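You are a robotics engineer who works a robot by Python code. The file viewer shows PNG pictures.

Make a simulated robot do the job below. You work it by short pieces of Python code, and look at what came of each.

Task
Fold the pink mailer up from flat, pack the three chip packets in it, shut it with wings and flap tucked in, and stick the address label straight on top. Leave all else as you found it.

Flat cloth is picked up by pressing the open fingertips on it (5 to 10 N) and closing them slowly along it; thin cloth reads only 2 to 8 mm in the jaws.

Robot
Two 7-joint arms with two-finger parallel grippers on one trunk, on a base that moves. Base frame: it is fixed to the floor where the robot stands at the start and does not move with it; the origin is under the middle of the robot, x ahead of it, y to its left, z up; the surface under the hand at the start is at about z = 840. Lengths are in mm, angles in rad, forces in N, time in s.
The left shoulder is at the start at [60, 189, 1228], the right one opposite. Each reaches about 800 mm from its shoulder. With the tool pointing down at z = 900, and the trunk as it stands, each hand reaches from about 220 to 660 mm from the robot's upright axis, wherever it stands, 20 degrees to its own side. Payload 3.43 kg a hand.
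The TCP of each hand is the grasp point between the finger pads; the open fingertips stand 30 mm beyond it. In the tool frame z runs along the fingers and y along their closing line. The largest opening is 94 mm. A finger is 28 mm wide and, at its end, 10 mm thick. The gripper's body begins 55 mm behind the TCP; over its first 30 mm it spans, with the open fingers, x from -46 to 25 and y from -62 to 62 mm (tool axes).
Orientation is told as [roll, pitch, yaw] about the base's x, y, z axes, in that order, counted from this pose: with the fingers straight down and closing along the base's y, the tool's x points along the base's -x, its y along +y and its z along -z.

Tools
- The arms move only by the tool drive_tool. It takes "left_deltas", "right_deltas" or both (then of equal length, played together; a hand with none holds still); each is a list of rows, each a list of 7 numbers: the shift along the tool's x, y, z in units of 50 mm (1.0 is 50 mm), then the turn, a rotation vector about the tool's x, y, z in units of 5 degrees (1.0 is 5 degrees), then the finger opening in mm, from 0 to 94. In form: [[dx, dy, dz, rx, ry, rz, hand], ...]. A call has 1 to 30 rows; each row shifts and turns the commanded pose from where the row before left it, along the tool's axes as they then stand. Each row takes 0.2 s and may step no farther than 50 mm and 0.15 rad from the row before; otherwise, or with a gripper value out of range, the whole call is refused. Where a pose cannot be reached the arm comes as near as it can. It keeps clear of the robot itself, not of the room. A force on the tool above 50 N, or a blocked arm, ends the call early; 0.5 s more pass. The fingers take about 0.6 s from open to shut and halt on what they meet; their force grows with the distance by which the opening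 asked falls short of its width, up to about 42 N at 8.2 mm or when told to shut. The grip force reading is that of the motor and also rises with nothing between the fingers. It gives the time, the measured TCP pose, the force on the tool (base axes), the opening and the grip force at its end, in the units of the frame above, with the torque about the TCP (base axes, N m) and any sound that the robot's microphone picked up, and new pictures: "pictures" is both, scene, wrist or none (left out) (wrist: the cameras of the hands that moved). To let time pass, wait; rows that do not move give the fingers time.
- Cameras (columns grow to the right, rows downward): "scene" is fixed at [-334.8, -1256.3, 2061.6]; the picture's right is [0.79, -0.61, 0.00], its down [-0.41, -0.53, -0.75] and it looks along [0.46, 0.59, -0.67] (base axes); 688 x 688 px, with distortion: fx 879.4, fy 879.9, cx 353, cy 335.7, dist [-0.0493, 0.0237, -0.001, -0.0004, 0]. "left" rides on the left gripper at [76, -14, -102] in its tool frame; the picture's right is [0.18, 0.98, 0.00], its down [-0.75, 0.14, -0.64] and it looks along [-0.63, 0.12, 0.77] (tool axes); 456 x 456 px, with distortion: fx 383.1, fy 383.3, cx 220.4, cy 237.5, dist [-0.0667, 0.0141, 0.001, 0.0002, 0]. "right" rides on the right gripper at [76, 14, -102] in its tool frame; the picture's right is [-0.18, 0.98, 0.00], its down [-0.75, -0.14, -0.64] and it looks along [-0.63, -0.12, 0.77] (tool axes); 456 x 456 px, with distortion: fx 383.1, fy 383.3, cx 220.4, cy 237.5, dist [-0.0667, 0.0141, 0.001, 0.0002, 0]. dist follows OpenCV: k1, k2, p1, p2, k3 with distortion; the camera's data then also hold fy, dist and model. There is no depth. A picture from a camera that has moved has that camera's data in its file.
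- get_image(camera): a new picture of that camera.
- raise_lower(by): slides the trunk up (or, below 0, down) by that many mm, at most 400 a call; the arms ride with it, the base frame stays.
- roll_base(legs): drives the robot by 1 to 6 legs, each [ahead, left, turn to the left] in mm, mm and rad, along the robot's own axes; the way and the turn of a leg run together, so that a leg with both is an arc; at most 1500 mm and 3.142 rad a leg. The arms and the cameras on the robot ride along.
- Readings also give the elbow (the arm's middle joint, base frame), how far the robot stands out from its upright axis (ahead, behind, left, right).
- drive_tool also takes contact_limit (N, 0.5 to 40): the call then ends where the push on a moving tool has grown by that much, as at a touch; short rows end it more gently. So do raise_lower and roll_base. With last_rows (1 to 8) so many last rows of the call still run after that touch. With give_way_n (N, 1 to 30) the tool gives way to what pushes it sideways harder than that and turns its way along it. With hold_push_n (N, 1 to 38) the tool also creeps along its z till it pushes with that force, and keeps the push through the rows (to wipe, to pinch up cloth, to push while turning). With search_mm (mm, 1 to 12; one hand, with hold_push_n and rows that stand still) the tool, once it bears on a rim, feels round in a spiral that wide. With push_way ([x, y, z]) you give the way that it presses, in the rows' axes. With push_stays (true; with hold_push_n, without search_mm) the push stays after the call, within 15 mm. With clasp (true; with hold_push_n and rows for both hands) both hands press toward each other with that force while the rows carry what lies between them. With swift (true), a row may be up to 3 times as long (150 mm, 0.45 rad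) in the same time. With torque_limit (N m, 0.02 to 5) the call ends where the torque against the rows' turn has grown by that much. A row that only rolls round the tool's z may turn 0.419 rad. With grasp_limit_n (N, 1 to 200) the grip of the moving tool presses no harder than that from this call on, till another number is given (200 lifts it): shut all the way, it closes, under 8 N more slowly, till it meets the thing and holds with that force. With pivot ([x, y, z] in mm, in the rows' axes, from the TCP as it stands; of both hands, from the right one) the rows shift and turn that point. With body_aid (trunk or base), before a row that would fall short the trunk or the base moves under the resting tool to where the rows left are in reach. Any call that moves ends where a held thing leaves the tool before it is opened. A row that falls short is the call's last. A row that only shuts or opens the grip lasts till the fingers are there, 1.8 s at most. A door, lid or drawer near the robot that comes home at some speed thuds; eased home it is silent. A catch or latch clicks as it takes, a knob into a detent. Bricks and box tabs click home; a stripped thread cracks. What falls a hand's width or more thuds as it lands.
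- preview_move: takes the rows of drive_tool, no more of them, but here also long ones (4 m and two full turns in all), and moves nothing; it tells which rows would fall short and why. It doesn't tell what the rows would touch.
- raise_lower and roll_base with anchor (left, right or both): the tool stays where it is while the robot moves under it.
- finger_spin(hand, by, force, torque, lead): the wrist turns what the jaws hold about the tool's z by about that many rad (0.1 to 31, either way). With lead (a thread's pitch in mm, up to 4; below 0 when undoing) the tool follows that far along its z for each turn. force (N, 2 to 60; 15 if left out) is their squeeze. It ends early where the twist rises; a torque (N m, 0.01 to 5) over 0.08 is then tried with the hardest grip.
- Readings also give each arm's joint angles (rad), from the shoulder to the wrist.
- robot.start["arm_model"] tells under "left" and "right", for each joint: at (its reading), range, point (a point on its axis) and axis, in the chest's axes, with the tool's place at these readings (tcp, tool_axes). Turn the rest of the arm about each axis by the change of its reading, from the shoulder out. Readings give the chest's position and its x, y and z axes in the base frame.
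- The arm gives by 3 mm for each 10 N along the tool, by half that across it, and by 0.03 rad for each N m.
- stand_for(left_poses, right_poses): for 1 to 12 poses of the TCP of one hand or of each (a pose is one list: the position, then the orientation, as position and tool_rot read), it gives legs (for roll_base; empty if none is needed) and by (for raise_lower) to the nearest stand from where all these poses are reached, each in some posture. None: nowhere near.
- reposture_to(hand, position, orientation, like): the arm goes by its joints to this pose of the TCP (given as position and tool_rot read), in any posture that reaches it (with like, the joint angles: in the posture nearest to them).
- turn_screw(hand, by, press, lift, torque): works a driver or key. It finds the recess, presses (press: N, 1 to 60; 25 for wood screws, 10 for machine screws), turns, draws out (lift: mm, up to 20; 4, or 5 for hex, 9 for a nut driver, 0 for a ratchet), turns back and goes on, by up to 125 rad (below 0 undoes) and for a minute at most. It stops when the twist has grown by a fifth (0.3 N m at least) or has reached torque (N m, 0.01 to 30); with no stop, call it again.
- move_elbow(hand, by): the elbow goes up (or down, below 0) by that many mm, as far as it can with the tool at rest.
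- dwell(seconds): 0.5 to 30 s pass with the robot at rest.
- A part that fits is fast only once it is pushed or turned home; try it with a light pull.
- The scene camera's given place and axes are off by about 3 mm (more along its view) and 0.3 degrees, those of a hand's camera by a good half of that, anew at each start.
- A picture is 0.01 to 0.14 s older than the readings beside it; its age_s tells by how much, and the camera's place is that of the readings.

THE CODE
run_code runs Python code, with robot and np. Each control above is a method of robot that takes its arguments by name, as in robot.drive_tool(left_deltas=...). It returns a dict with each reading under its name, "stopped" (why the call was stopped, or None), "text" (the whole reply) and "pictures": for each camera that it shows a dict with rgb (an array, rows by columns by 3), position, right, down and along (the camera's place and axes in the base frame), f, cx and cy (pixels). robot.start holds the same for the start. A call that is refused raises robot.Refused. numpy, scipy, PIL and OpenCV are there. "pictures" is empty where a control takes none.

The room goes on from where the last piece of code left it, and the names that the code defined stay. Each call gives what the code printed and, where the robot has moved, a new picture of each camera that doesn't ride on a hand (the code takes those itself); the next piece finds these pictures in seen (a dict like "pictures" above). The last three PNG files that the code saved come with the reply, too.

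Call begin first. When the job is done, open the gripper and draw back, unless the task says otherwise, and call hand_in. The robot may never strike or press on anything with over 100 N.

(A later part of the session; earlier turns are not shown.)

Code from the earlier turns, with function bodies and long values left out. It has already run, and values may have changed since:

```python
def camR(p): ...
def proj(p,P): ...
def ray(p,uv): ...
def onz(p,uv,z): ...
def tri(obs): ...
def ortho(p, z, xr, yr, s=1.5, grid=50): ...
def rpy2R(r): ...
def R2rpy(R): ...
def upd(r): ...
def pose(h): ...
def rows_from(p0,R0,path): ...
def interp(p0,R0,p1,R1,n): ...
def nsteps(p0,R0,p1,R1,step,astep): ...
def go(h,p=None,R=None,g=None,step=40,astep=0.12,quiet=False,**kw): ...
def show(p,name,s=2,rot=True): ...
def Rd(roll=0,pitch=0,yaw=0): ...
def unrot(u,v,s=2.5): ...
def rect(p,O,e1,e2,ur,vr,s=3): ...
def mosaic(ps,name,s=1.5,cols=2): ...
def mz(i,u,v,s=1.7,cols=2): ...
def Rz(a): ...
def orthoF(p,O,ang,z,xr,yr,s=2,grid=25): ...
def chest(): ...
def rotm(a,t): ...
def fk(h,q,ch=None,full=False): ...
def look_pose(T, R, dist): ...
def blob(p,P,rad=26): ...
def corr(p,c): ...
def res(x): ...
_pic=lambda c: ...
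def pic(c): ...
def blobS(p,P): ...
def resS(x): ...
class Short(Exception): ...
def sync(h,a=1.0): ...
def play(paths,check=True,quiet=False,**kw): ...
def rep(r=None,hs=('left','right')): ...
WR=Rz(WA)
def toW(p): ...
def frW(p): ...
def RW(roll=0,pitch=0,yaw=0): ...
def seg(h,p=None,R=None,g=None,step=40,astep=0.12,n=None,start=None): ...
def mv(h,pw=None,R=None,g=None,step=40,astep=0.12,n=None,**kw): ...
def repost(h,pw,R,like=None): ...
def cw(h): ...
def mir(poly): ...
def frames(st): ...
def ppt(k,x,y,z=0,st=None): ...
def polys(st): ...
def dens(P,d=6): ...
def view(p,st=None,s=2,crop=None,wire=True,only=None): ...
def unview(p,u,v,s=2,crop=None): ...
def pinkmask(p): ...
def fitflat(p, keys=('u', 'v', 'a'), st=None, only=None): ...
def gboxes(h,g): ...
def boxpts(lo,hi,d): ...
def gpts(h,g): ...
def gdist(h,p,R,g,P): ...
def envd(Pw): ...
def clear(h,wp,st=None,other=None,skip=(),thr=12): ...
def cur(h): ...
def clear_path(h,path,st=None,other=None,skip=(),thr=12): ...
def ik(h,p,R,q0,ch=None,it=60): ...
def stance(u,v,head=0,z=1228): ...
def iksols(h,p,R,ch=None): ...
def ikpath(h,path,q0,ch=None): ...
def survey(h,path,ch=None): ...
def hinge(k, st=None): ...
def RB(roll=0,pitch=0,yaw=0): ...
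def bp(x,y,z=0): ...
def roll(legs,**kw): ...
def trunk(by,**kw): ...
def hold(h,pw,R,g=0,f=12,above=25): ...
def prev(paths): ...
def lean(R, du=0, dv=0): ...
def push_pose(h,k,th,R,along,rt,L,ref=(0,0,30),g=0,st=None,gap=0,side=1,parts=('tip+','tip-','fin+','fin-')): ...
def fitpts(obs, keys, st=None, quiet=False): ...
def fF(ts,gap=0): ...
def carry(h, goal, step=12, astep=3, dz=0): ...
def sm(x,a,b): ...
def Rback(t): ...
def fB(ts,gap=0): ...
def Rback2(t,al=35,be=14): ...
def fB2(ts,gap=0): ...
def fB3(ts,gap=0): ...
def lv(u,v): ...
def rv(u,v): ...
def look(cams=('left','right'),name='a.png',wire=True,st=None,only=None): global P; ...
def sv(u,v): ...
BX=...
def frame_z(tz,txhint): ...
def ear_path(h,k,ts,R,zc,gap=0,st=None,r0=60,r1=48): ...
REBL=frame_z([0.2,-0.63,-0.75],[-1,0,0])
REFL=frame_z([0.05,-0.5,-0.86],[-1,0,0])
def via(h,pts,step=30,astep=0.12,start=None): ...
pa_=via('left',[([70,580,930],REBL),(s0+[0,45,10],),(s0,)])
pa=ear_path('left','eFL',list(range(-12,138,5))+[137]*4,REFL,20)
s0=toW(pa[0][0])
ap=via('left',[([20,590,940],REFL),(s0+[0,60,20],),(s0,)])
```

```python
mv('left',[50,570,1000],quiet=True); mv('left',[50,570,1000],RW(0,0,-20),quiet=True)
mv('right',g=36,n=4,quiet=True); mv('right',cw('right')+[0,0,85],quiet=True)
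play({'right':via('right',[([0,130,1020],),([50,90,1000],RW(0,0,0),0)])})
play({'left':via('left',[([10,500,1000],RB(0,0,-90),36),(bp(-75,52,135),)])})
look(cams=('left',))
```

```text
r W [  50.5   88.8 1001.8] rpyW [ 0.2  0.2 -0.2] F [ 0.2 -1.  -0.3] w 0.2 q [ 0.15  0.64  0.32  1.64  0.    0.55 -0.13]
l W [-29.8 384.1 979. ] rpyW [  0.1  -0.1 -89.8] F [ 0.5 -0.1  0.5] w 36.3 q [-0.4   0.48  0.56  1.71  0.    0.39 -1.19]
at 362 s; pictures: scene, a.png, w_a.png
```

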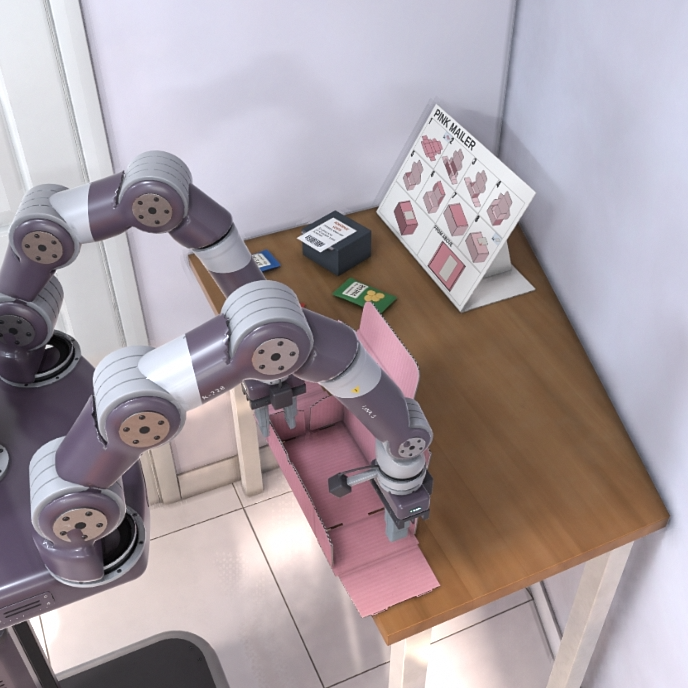

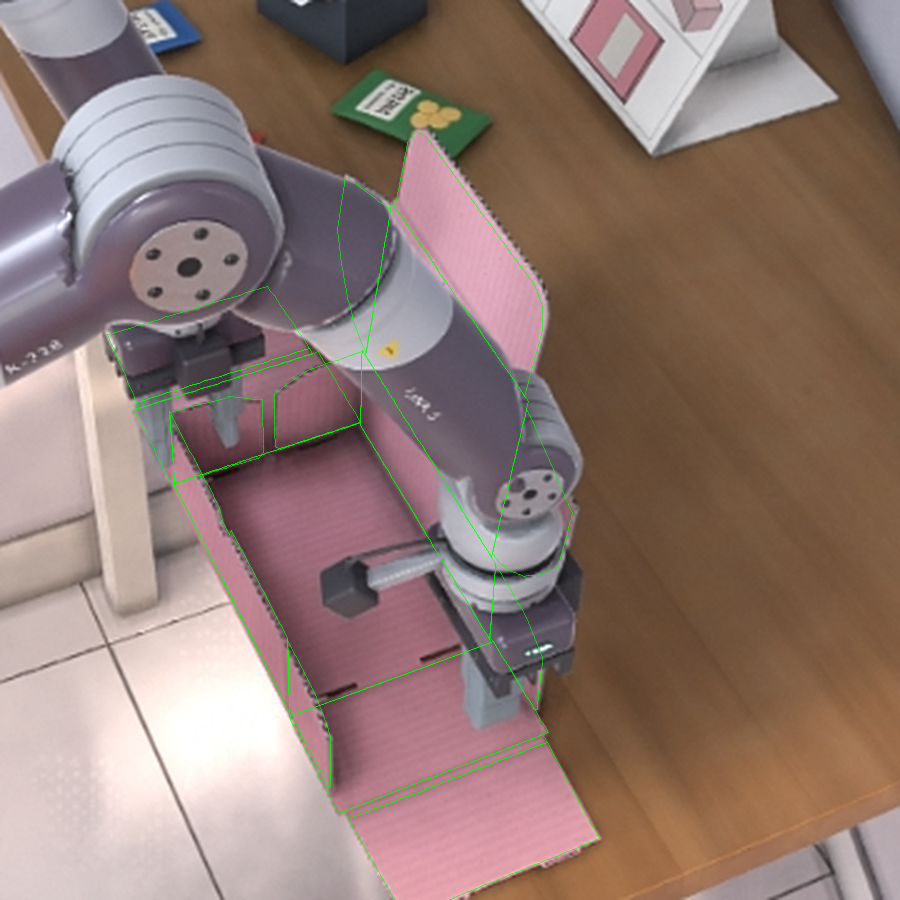

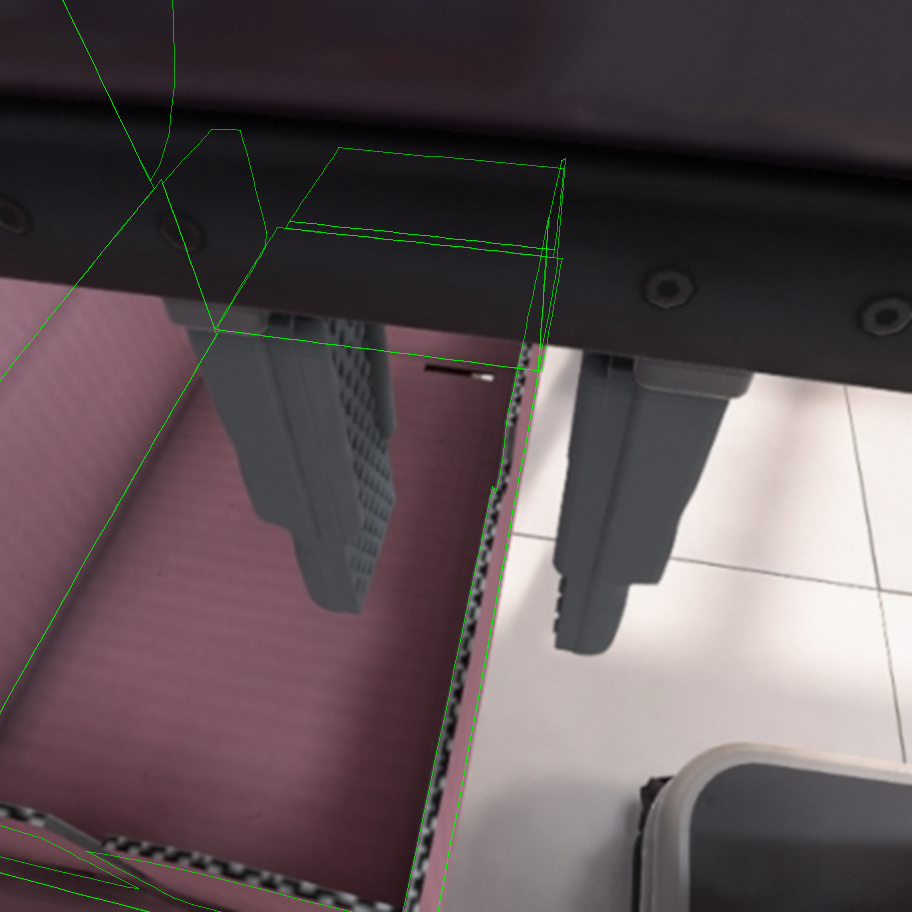

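```python
mv('left',bp(-74.5,52,55),step=20,quiet=True); mv('left',g=0,n=5)
REBR=frame_z([0.2,0.63,-0.75],[-1,0,0]); REFR=frame_z([0.05,0.5,-0.86],[-1,0,0])
pb=ear_path('right','eBR',list(range(-10,138,5))+[137]*4,REBR,22); s0=toW(pb[0][0])
ap=via('right',[([70,86,930],REBR),(s0+[0,-45,10],),(s0,)]); print(clear_path('right',ap),clear_path('right',pb,[dict(BX,eBR=max(t,0)) for t in list(range(-10,138,5))+[137]*4],cur('left')))
play({'right':ap})
play({'right':pb})
play({'right':ear_path('right','eBR',list(range(132,66,-6)),REBR,22)})
mv('right',cw('right')+[-20,-25,50],quiet=True)
BX['eBR']=91
look(cams=('right',))
```

```text
l W [-27.7 383.9 898.8] rpyW [ -0.    0.1 -89.8] F [-0.4 -0.2  0.2] w 7.1 q [-0.4   0.7   0.62  1.58 -0.    0.25 -1.19]
{} {'eBR': (1.4, 2, 'fin+')}
r W [151.4 151.7 885.5] rpyW [40.7 -8.8 -7.2] F [ 0.5 -0.2  0.2] w 0.2 q [ 0.27  1.23  0.34  0.99  1.04  0.87 -1.01]
r W [ 72.7 229.9 888.6] rpyW [40.7 -8.9 -7.4] F [ 0.  -2.2 -0.5] w 0.2 q [ 0.13  0.94  0.63  1.29  1.46  0.71 -1.4 ]
r W [ 71.5 175.5 888.3] rpyW [40.7 -8.9 -7.4] F [ 0.3 -0.   0.2] w 0.2 q [ 0.26  0.96  0.6   1.28  1.31  0.75 -1.37]
at 380 s; pictures: scene, a.png, w_a.png
```

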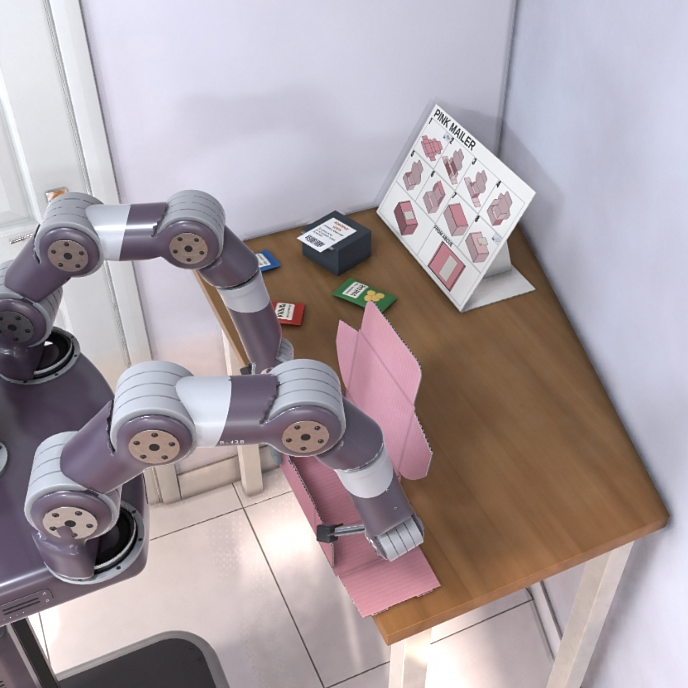

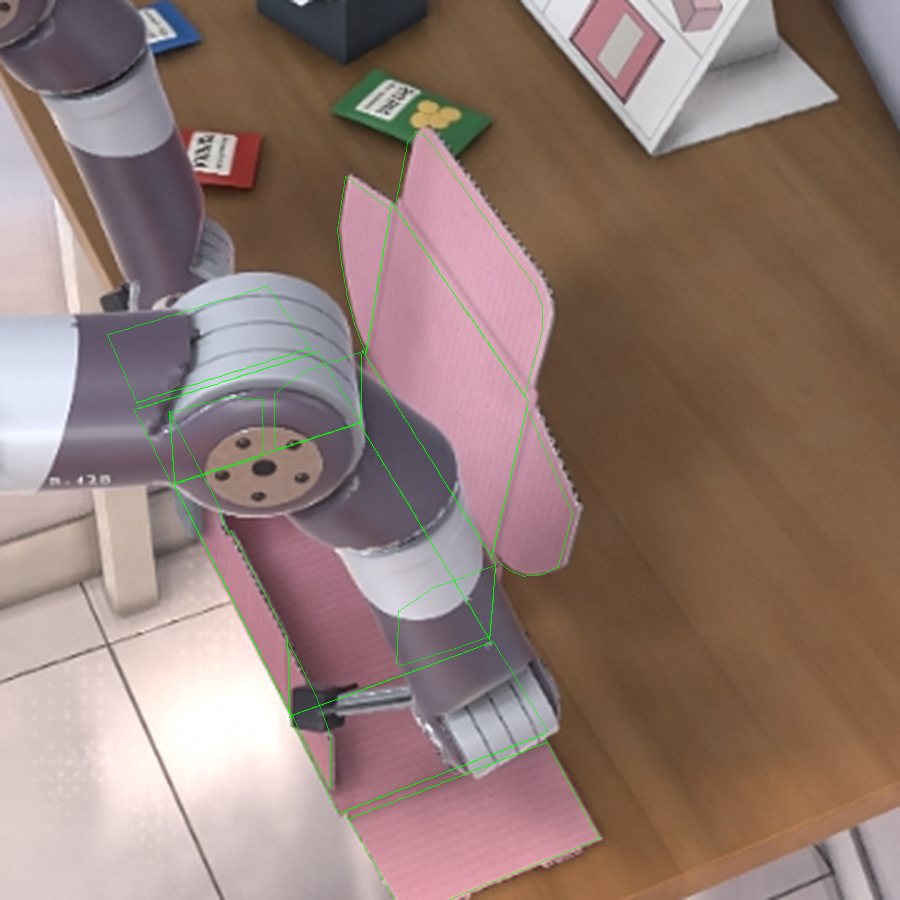

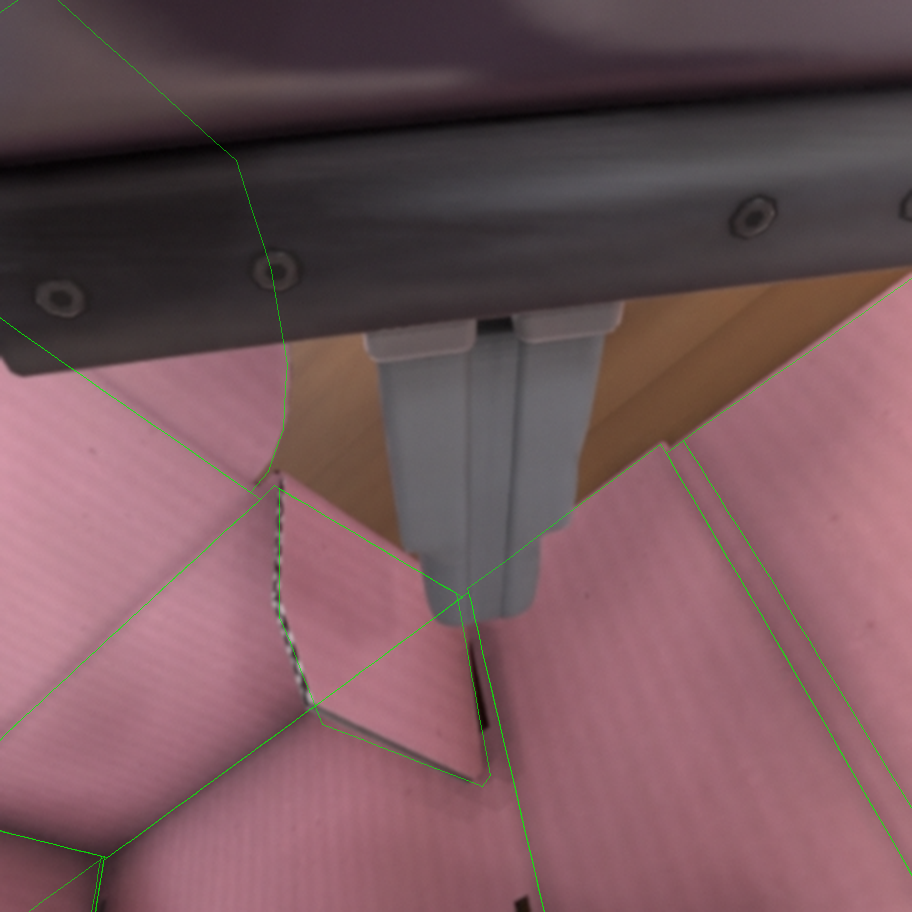

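```python
BX.update(eBR=92,B=88)
pa=ear_path('right','eFR',list(range(-12,138,5))+[137]*4,REFR,20); s0=toW(pa[0][0])
ap=via('right',[([20,76,940],REFR),(s0+[0,-60,20],),(s0,)]); print(clear_path('right',ap),clear_path('right',pa[-5:],dict(BX,eFR=137),cur('left')))
play({'right':ap})
play({'right':pa})
play({'right':ear_path('right','eFR',list(range(132,66,-6)),REFR,20)})
mv('right',cw('right')+[0,-25,70],quiet=True)
BX['eFR']=91
mv('right',[50,100,1000],quiet=True); mv('right',[50,100,1000],RW(0,0,20),quiet=True)
mv('left',g=36,n=4,quiet=True); mv('left',cw('left')+[0,0,85],quiet=True)
play({'left':via('left',[(bp(-5,150,175),RB(0,12,-90),94)])})
play({'right':via('right',[(bp(-5,-150,175),RB(0,12,90),94)])})
look()
```

```text
{} {'eFR': (2.5, 1, 'tip+')}
r W [-58.2 155.3 887.4] rpyW [30.3 -2.1 -1.3] F [ 0.6  0.2 -0.1] w 0.2 q [ 0.32  0.65  0.88  1.56  1.27  0.54 -1.55]
r W [ 18.1 231.6 888.3] rpyW [30.  -2.6 -1.3] F [-0.  -3.   0.4] w 0.2 q [ 0.05  0.79  0.72  1.41  1.26  0.55 -1.23]
r W [ 15.  179.  889.4] rpyW [30.1 -2.6 -1.2] F [-0.5 -0.2 -0.1] w 0.2 q [ 0.2   0.81  0.69  1.41  1.13  0.59 -1.24]
l W [  42.1  483.6 1017.9] rpyW [ -0.2  11.9 -90.1] F [ 0.4 -1.3  0.1] w 93.9 q [-0.21  0.54  0.45  1.55 -0.33  0.67 -1.11]
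r W [  43.1  183.3 1019.9] rpyW [-0.2 11.8 90.1] F [ 0.2  0.3 -0.3] w 93.5 q [-0.18  0.54  0.43  1.59 -0.34  0.65 -1.09]
at 403 s; pictures: scene, a.png, w_a.png
```

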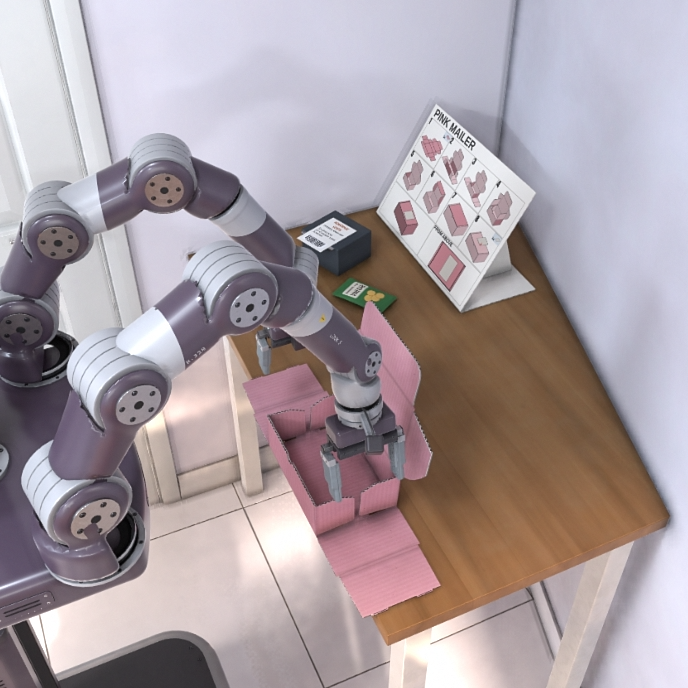

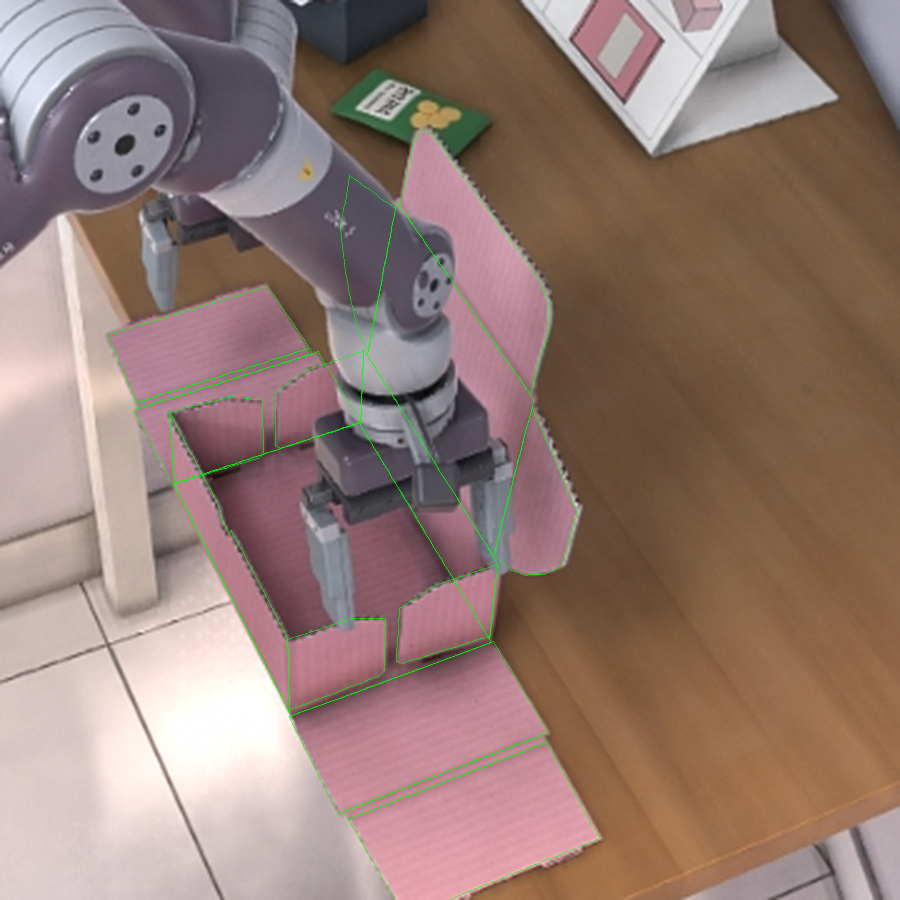

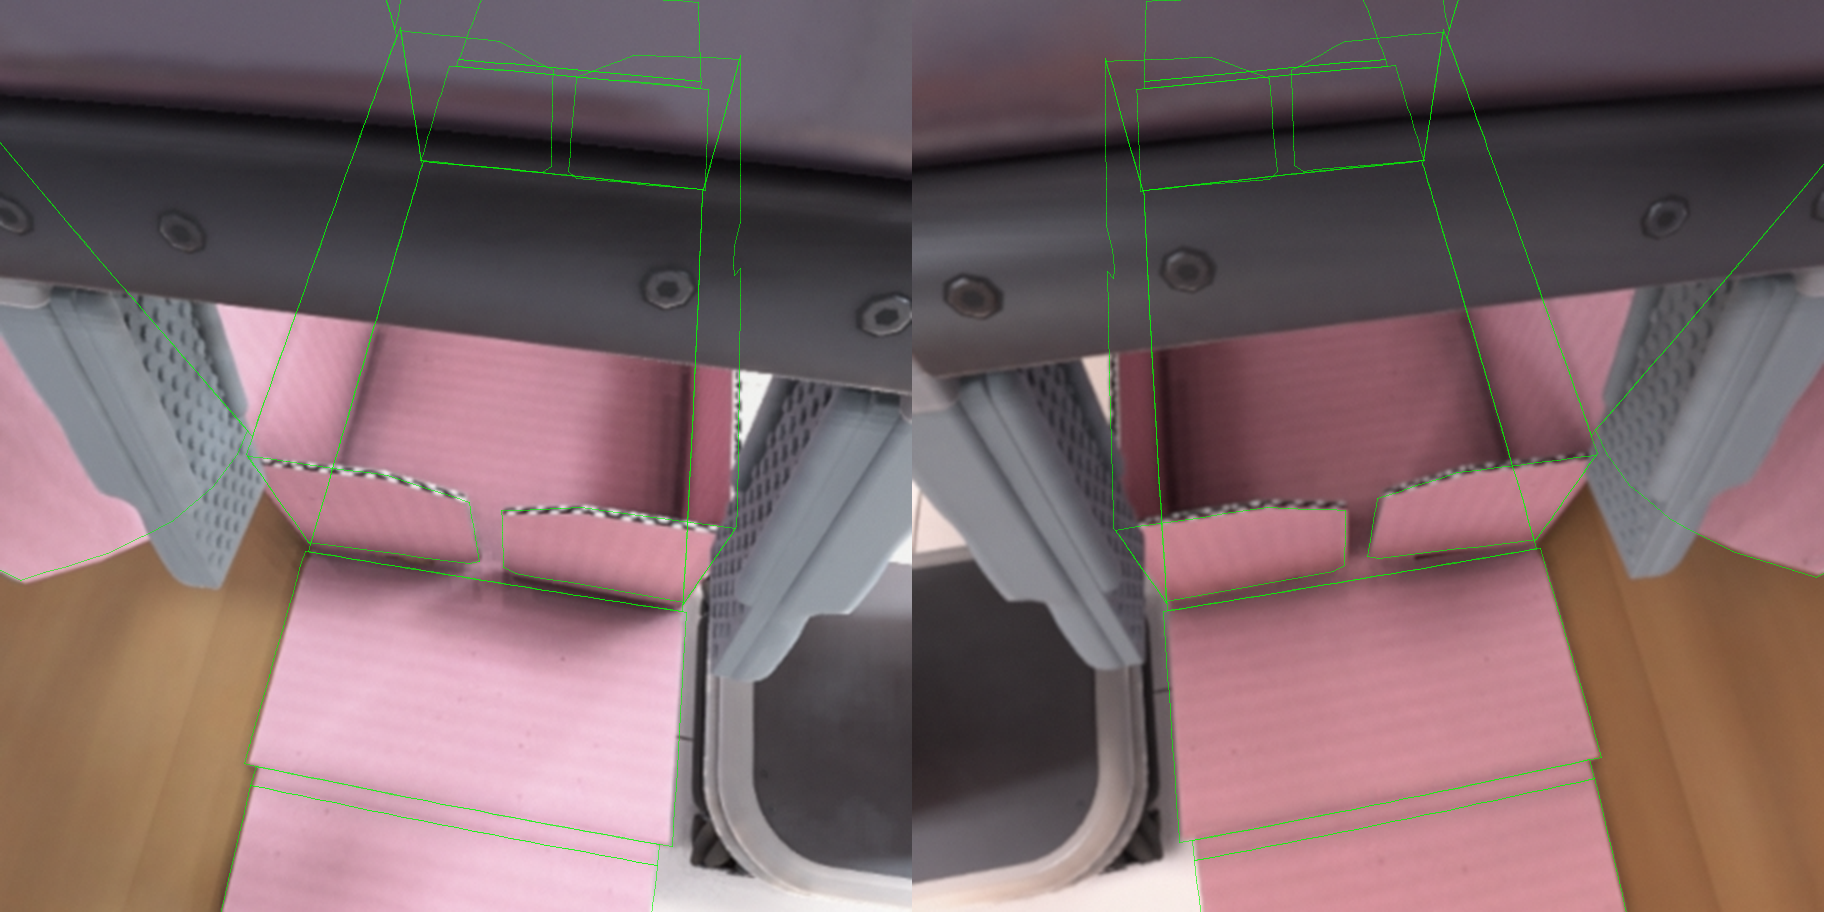

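```python
def push_pose(h,k,th,R,along,rt,L,ref=(0,0,30),g=0,st=None,gap=0,side=1,parts=('tip+','tip-','fin+','fin-'),span=None):
    hp,ax,d0,n0=hinge(k,st); t=np.radians(th); d=d0*np.cos(t)+n0*np.sin(t); no=side*(d0*np.sin(t)-n0*np.cos(t))
    Rw=WR.T@R; B=gboxes(h,g); P=np.vstack([boxpts(*B[b],2) for b in parts])
    ref=np.array(ref,float); P=(P-ref)@Rw.T
    m=(P@d+rt)<=L
    if span is not None: a=P@ax+along; m&=(a>=span[0])&(a<=span[1])
    off=-(P[m]@no).min()+gap+(1.5 if side>0 else 0)
    tip=hp+ax*along+d*rt+no*off
    return (frW(tip-Rw@ref),R,g)
def lift_side(h,ts):
    s=1 if h=='left' else -1; k='oL' if s>0 else 'oR'
    R=frame_z([0.82,-0.12*s,-0.56],[-1,0,-1])
    return [push_pose(h,k,t,R,(-59+14*sm(t,25,60))*s,60,170,(-14,0,30),span=(-76,76)) for t in ts]
BX.update(eFR=93,eBR=92,eFL=91,eBL=91)
pinR=(frW(bp(-74.5,-62,55)),RB(0,0,90),7)
ts=list(range(-10,89,5)); pl=lift_side('left',ts); print(toW(pl[0][0]),toW(pl[-1][0]))
print(clear_path('left',pl,[dict(BX,oL=max(t,0)) for t in ts],pinR))
roll([[-45,0,0]])
survey('left',pl)
mv('right',bp(-74.5,-62,135),RB(0,0,90),g=36,quiet=True)
mv('right',bp(-74.5,-62,55),step=20,quiet=True); mv('right',g=0,n=5)
```

```text
[-45.52 505.55 824.23] [-31.46 467.44 906.87]
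{'oL': (0.6, 5, 'tip-'), 'sL': (3.2, 19, 'fin-'), 'iL': (8.3, 19, 'fin-'), 'F': (11.1, 19, 'fin-'), 'eFL': (11.1, 19, 'fin-')}
robot W [-468.65  330.04] head 1.1 None
  start [ 0.03  1.07  0.96  1.48 -0.16 -1.34  0.03] end [-0.15  0.73  0.98  1.71 -0.01 -1.26  0.1 ] err 0.0 min|q6| 1.26 margin 0.65 (j3)
r W [-26.5 273.8 896.3] rpyW [ 0.1  0.1 90.2] F [-0.3  0.9  0.6] w 7.3 q [-0.31  0.8   0.52  1.48 -0.    0.34 -1.24]
at 408 s; pictures: scene
```

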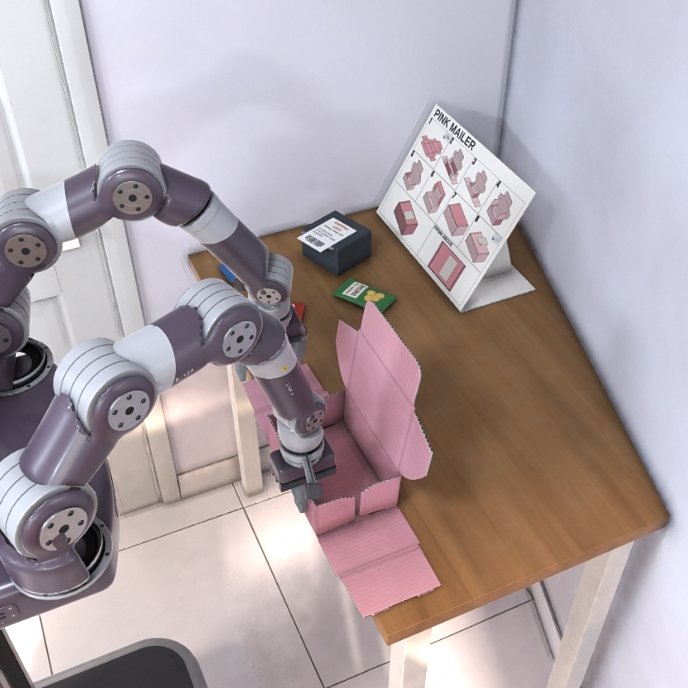

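```python
mv('left',[10,620,1040],RW(0,0,0),g=0,quiet=True)
repost('left',[-10,600,1000],pl[0][1],[0.25,0.6,0.9,1.7,-0.3,-1.2,0.1])
s0=toW(pl[0][0])
ap=via('left',[([-72,520,930],),([-72,s0[1],s0[2]],)]); print(clear_path('left',ap))
play({'left':ap})
mv('left',s0,step=8,contact_limit=5)
play({'left':lift_side('left',list(range(-6,46,3))+[45]*3)}); rep(None,('right',))
BX['oL']=45; look(cams=('left',))
```

```text
l W [  -8.6  600.9 1000. ] rpyW [ -8.9 -55.5   2.5] F [ 0.8  0.7 -0.4] w 0.1 q [ 0.4   0.44  0.89  1.85 -0.55 -1.01  0.08]
{'oL': (8.7, 7, 'tip+')}
l W [-74.2 502.8 824.1] rpyW [ -9.  -55.5   2.6] F [-0.2 -0.  -0.6] w 0.1 q [ 0.02  1.04  1.14  1.38 -0.16 -1.4   0.03]
l W [-44.4 504.9 823.8] rpyW [ -9.  -55.5   2.6] F [ 0.3 -0.2 -0.4] w 0.1 q [ 0.03  1.04  1.09  1.35 -0.16 -1.31  0.04]
l W [-38.8 505.7 875.2] rpyW [ -8.9 -55.3   2.4] F [-3.  -0.1 -3.6] w 0.1 q [ 0.03  0.83  1.1   1.53 -0.17 -1.28  0.04]
r W [-25.8 271.9 897.7] rpyW [-0.3 -0.9 89.1] F [1.6 0.9 3.8] w 7.4 q [-0.3   0.82  0.53  1.46  0.04  0.31 -1.27]
at 422 s; pictures: scene, a.png, w_a.png
```

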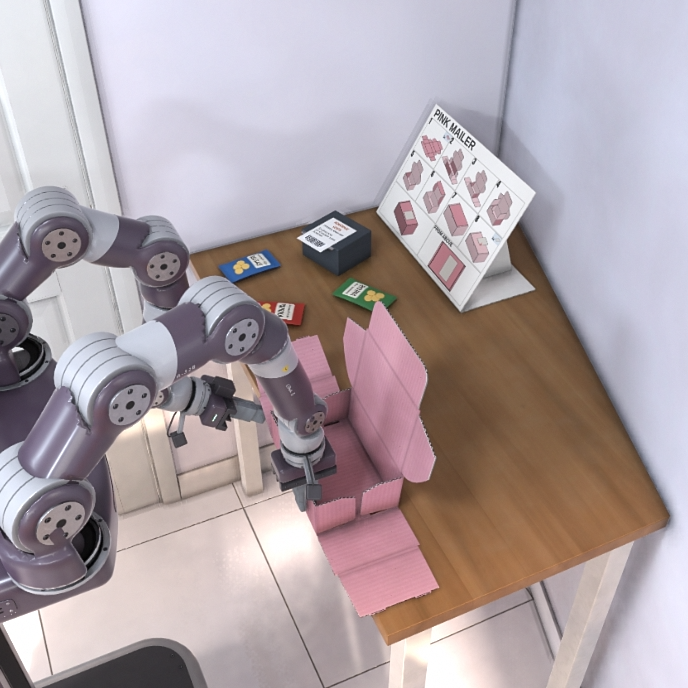

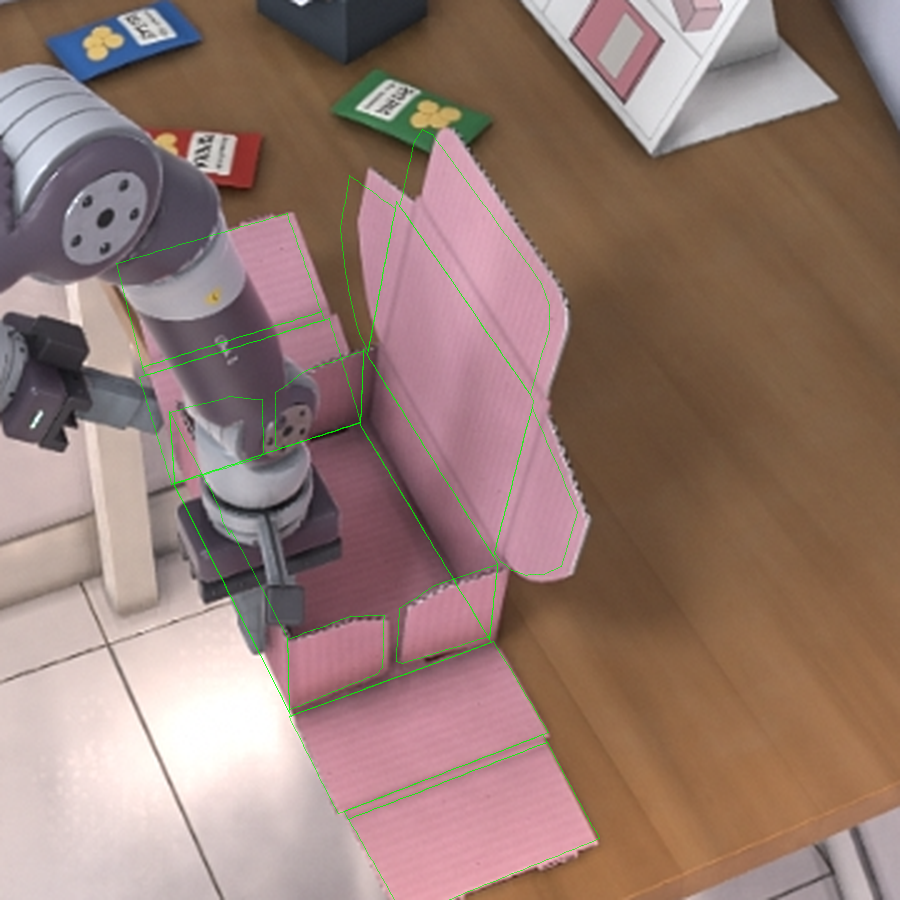

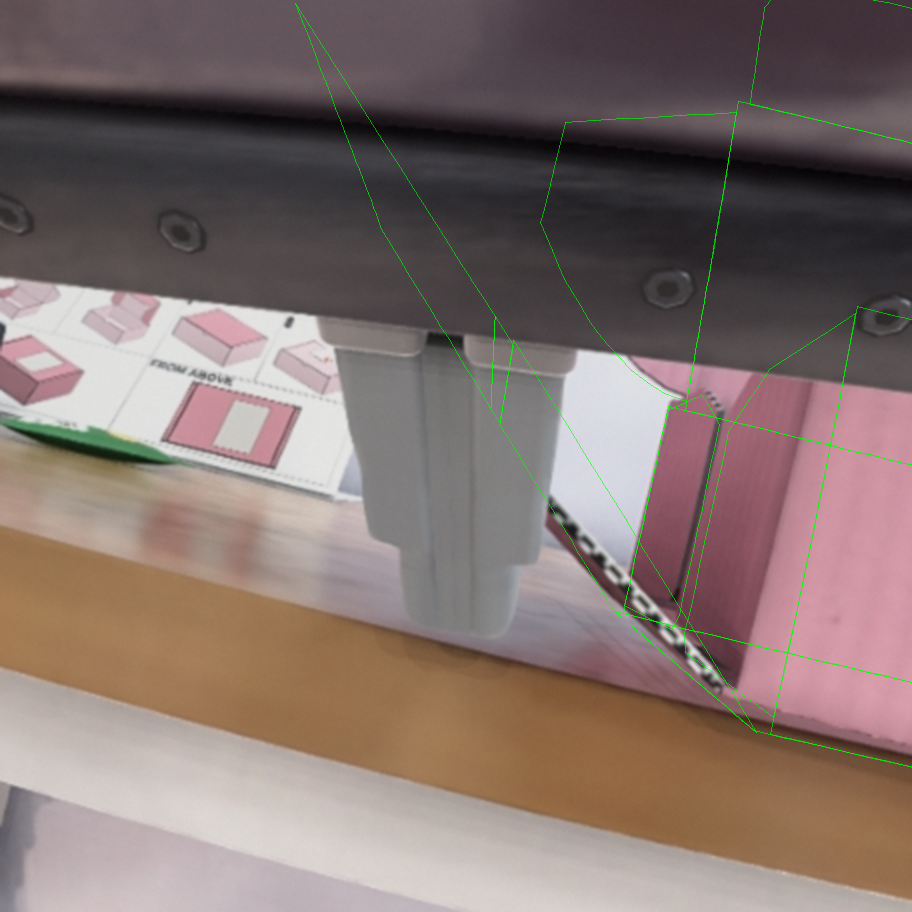

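```python
play({'left':lift_side('left',list(range(48,85,3))+[84]*3)}); rep(None,('right',))
BX['oL']=84; look()
```

```text
l W [-32.5 468.5 905.9] rpyW [ -8.7 -55.3   2.6] F [-1.2  0.8 -1.3] w 0.1 q [-0.15  0.7   1.08  1.62 -0.01 -1.24  0.1 ]
r W [-25.6 271.5 896.6] rpyW [-0.1 -0.1 89.6] F [ 1.5 -2.7  5. ] w 7.4 q [-0.31  0.83  0.53  1.46  0.01  0.32 -1.24]
at 425 s; pictures: scene, a.png, w_a.png
```

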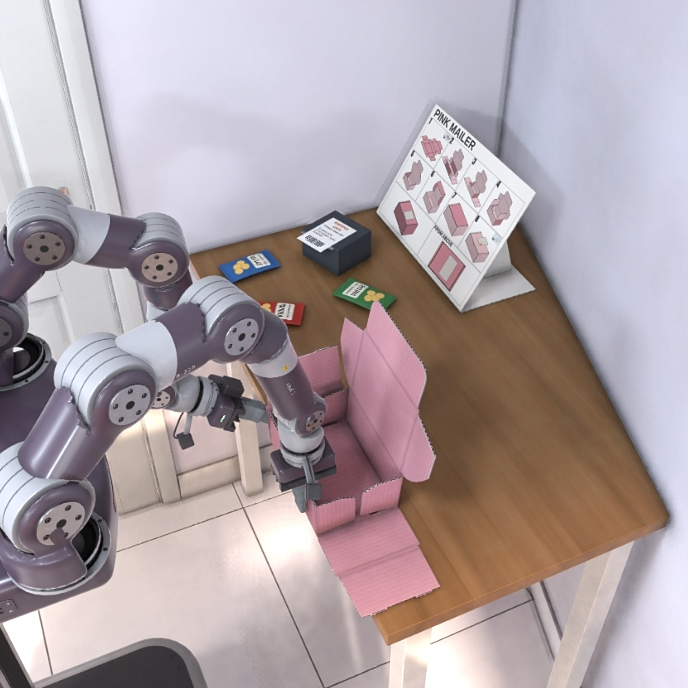

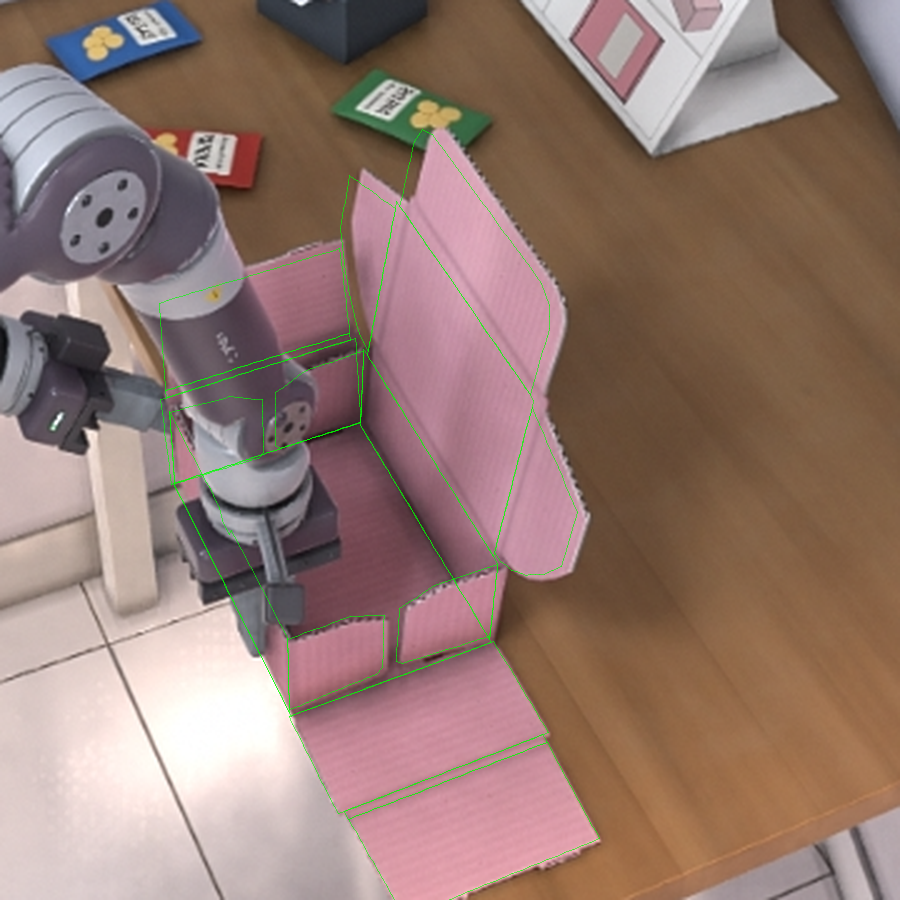

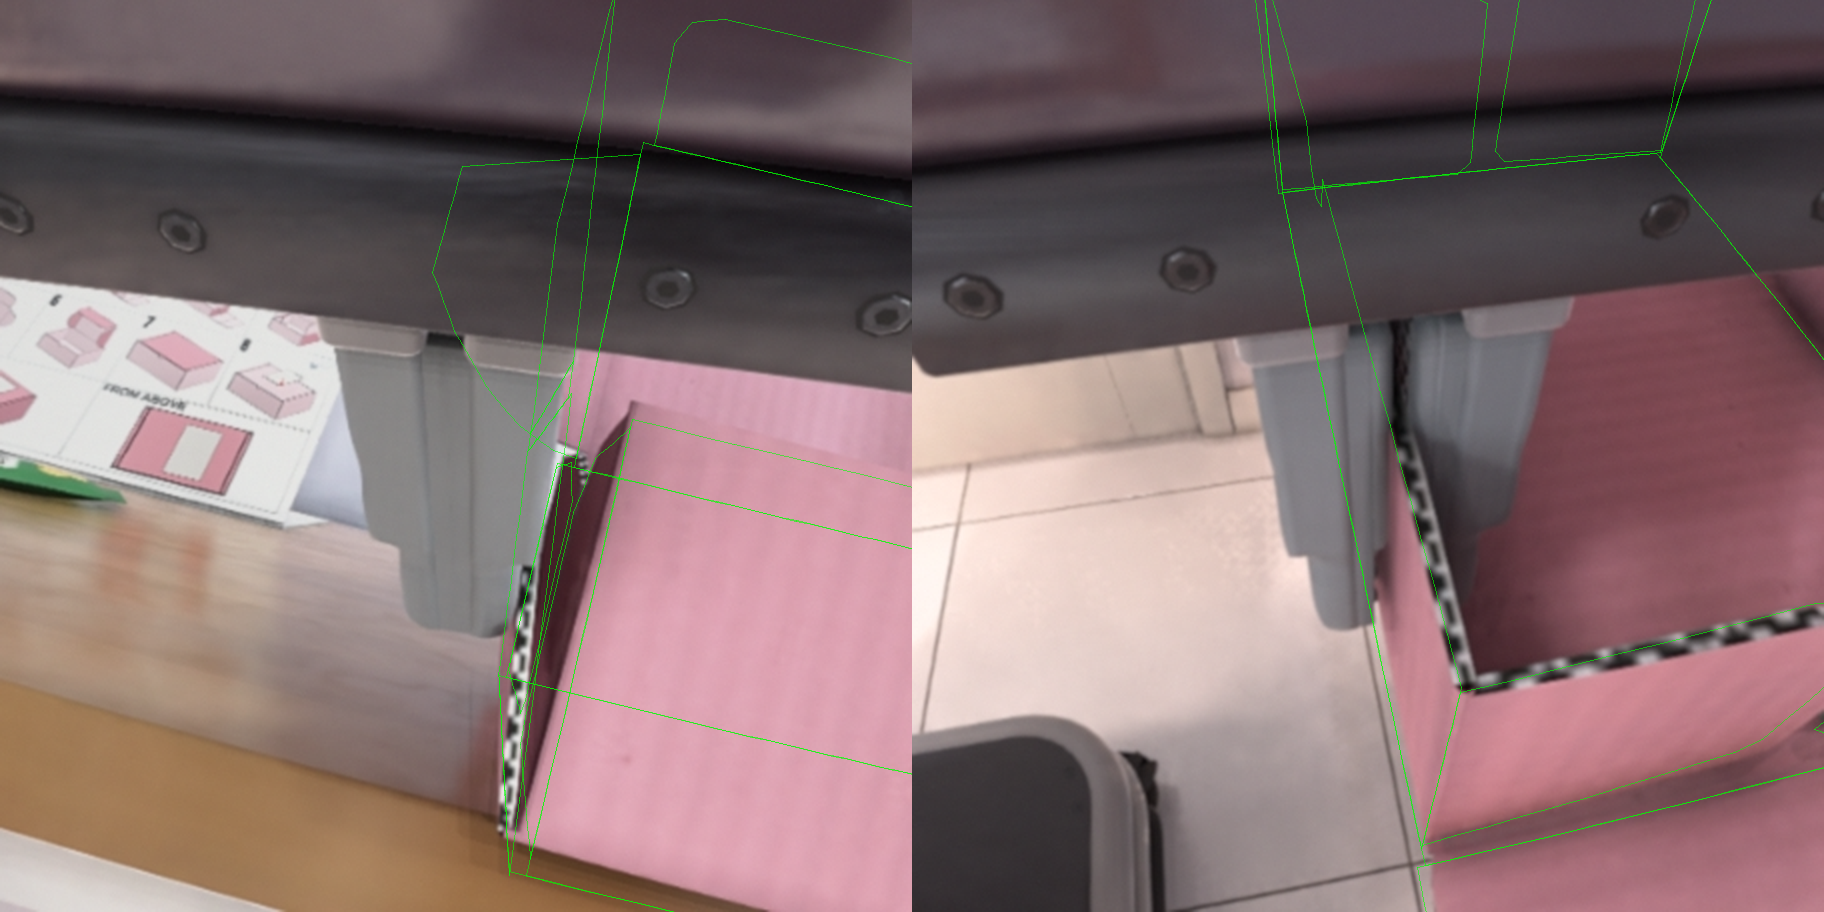

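```python
play({'left':lift_side('left',list(range(80,32,-5)))})
mv('left',cw('left')+[-45,20,0],quiet=True)
mv('right',g=36,n=4,quiet=True)
BX['oL']=48
mv('left',[-75,470,900],quiet=True)
look()
```

```text
l W [-42.6 507.5 870.3] rpyW [ -8.9 -55.3   2.5] F [ 0.2  0.6 -0.2] w 0.1 q [ 0.04  0.85  1.11  1.51 -0.18 -1.3   0.04]
at 431 s; pictures: scene, a.png, w_a.png
```

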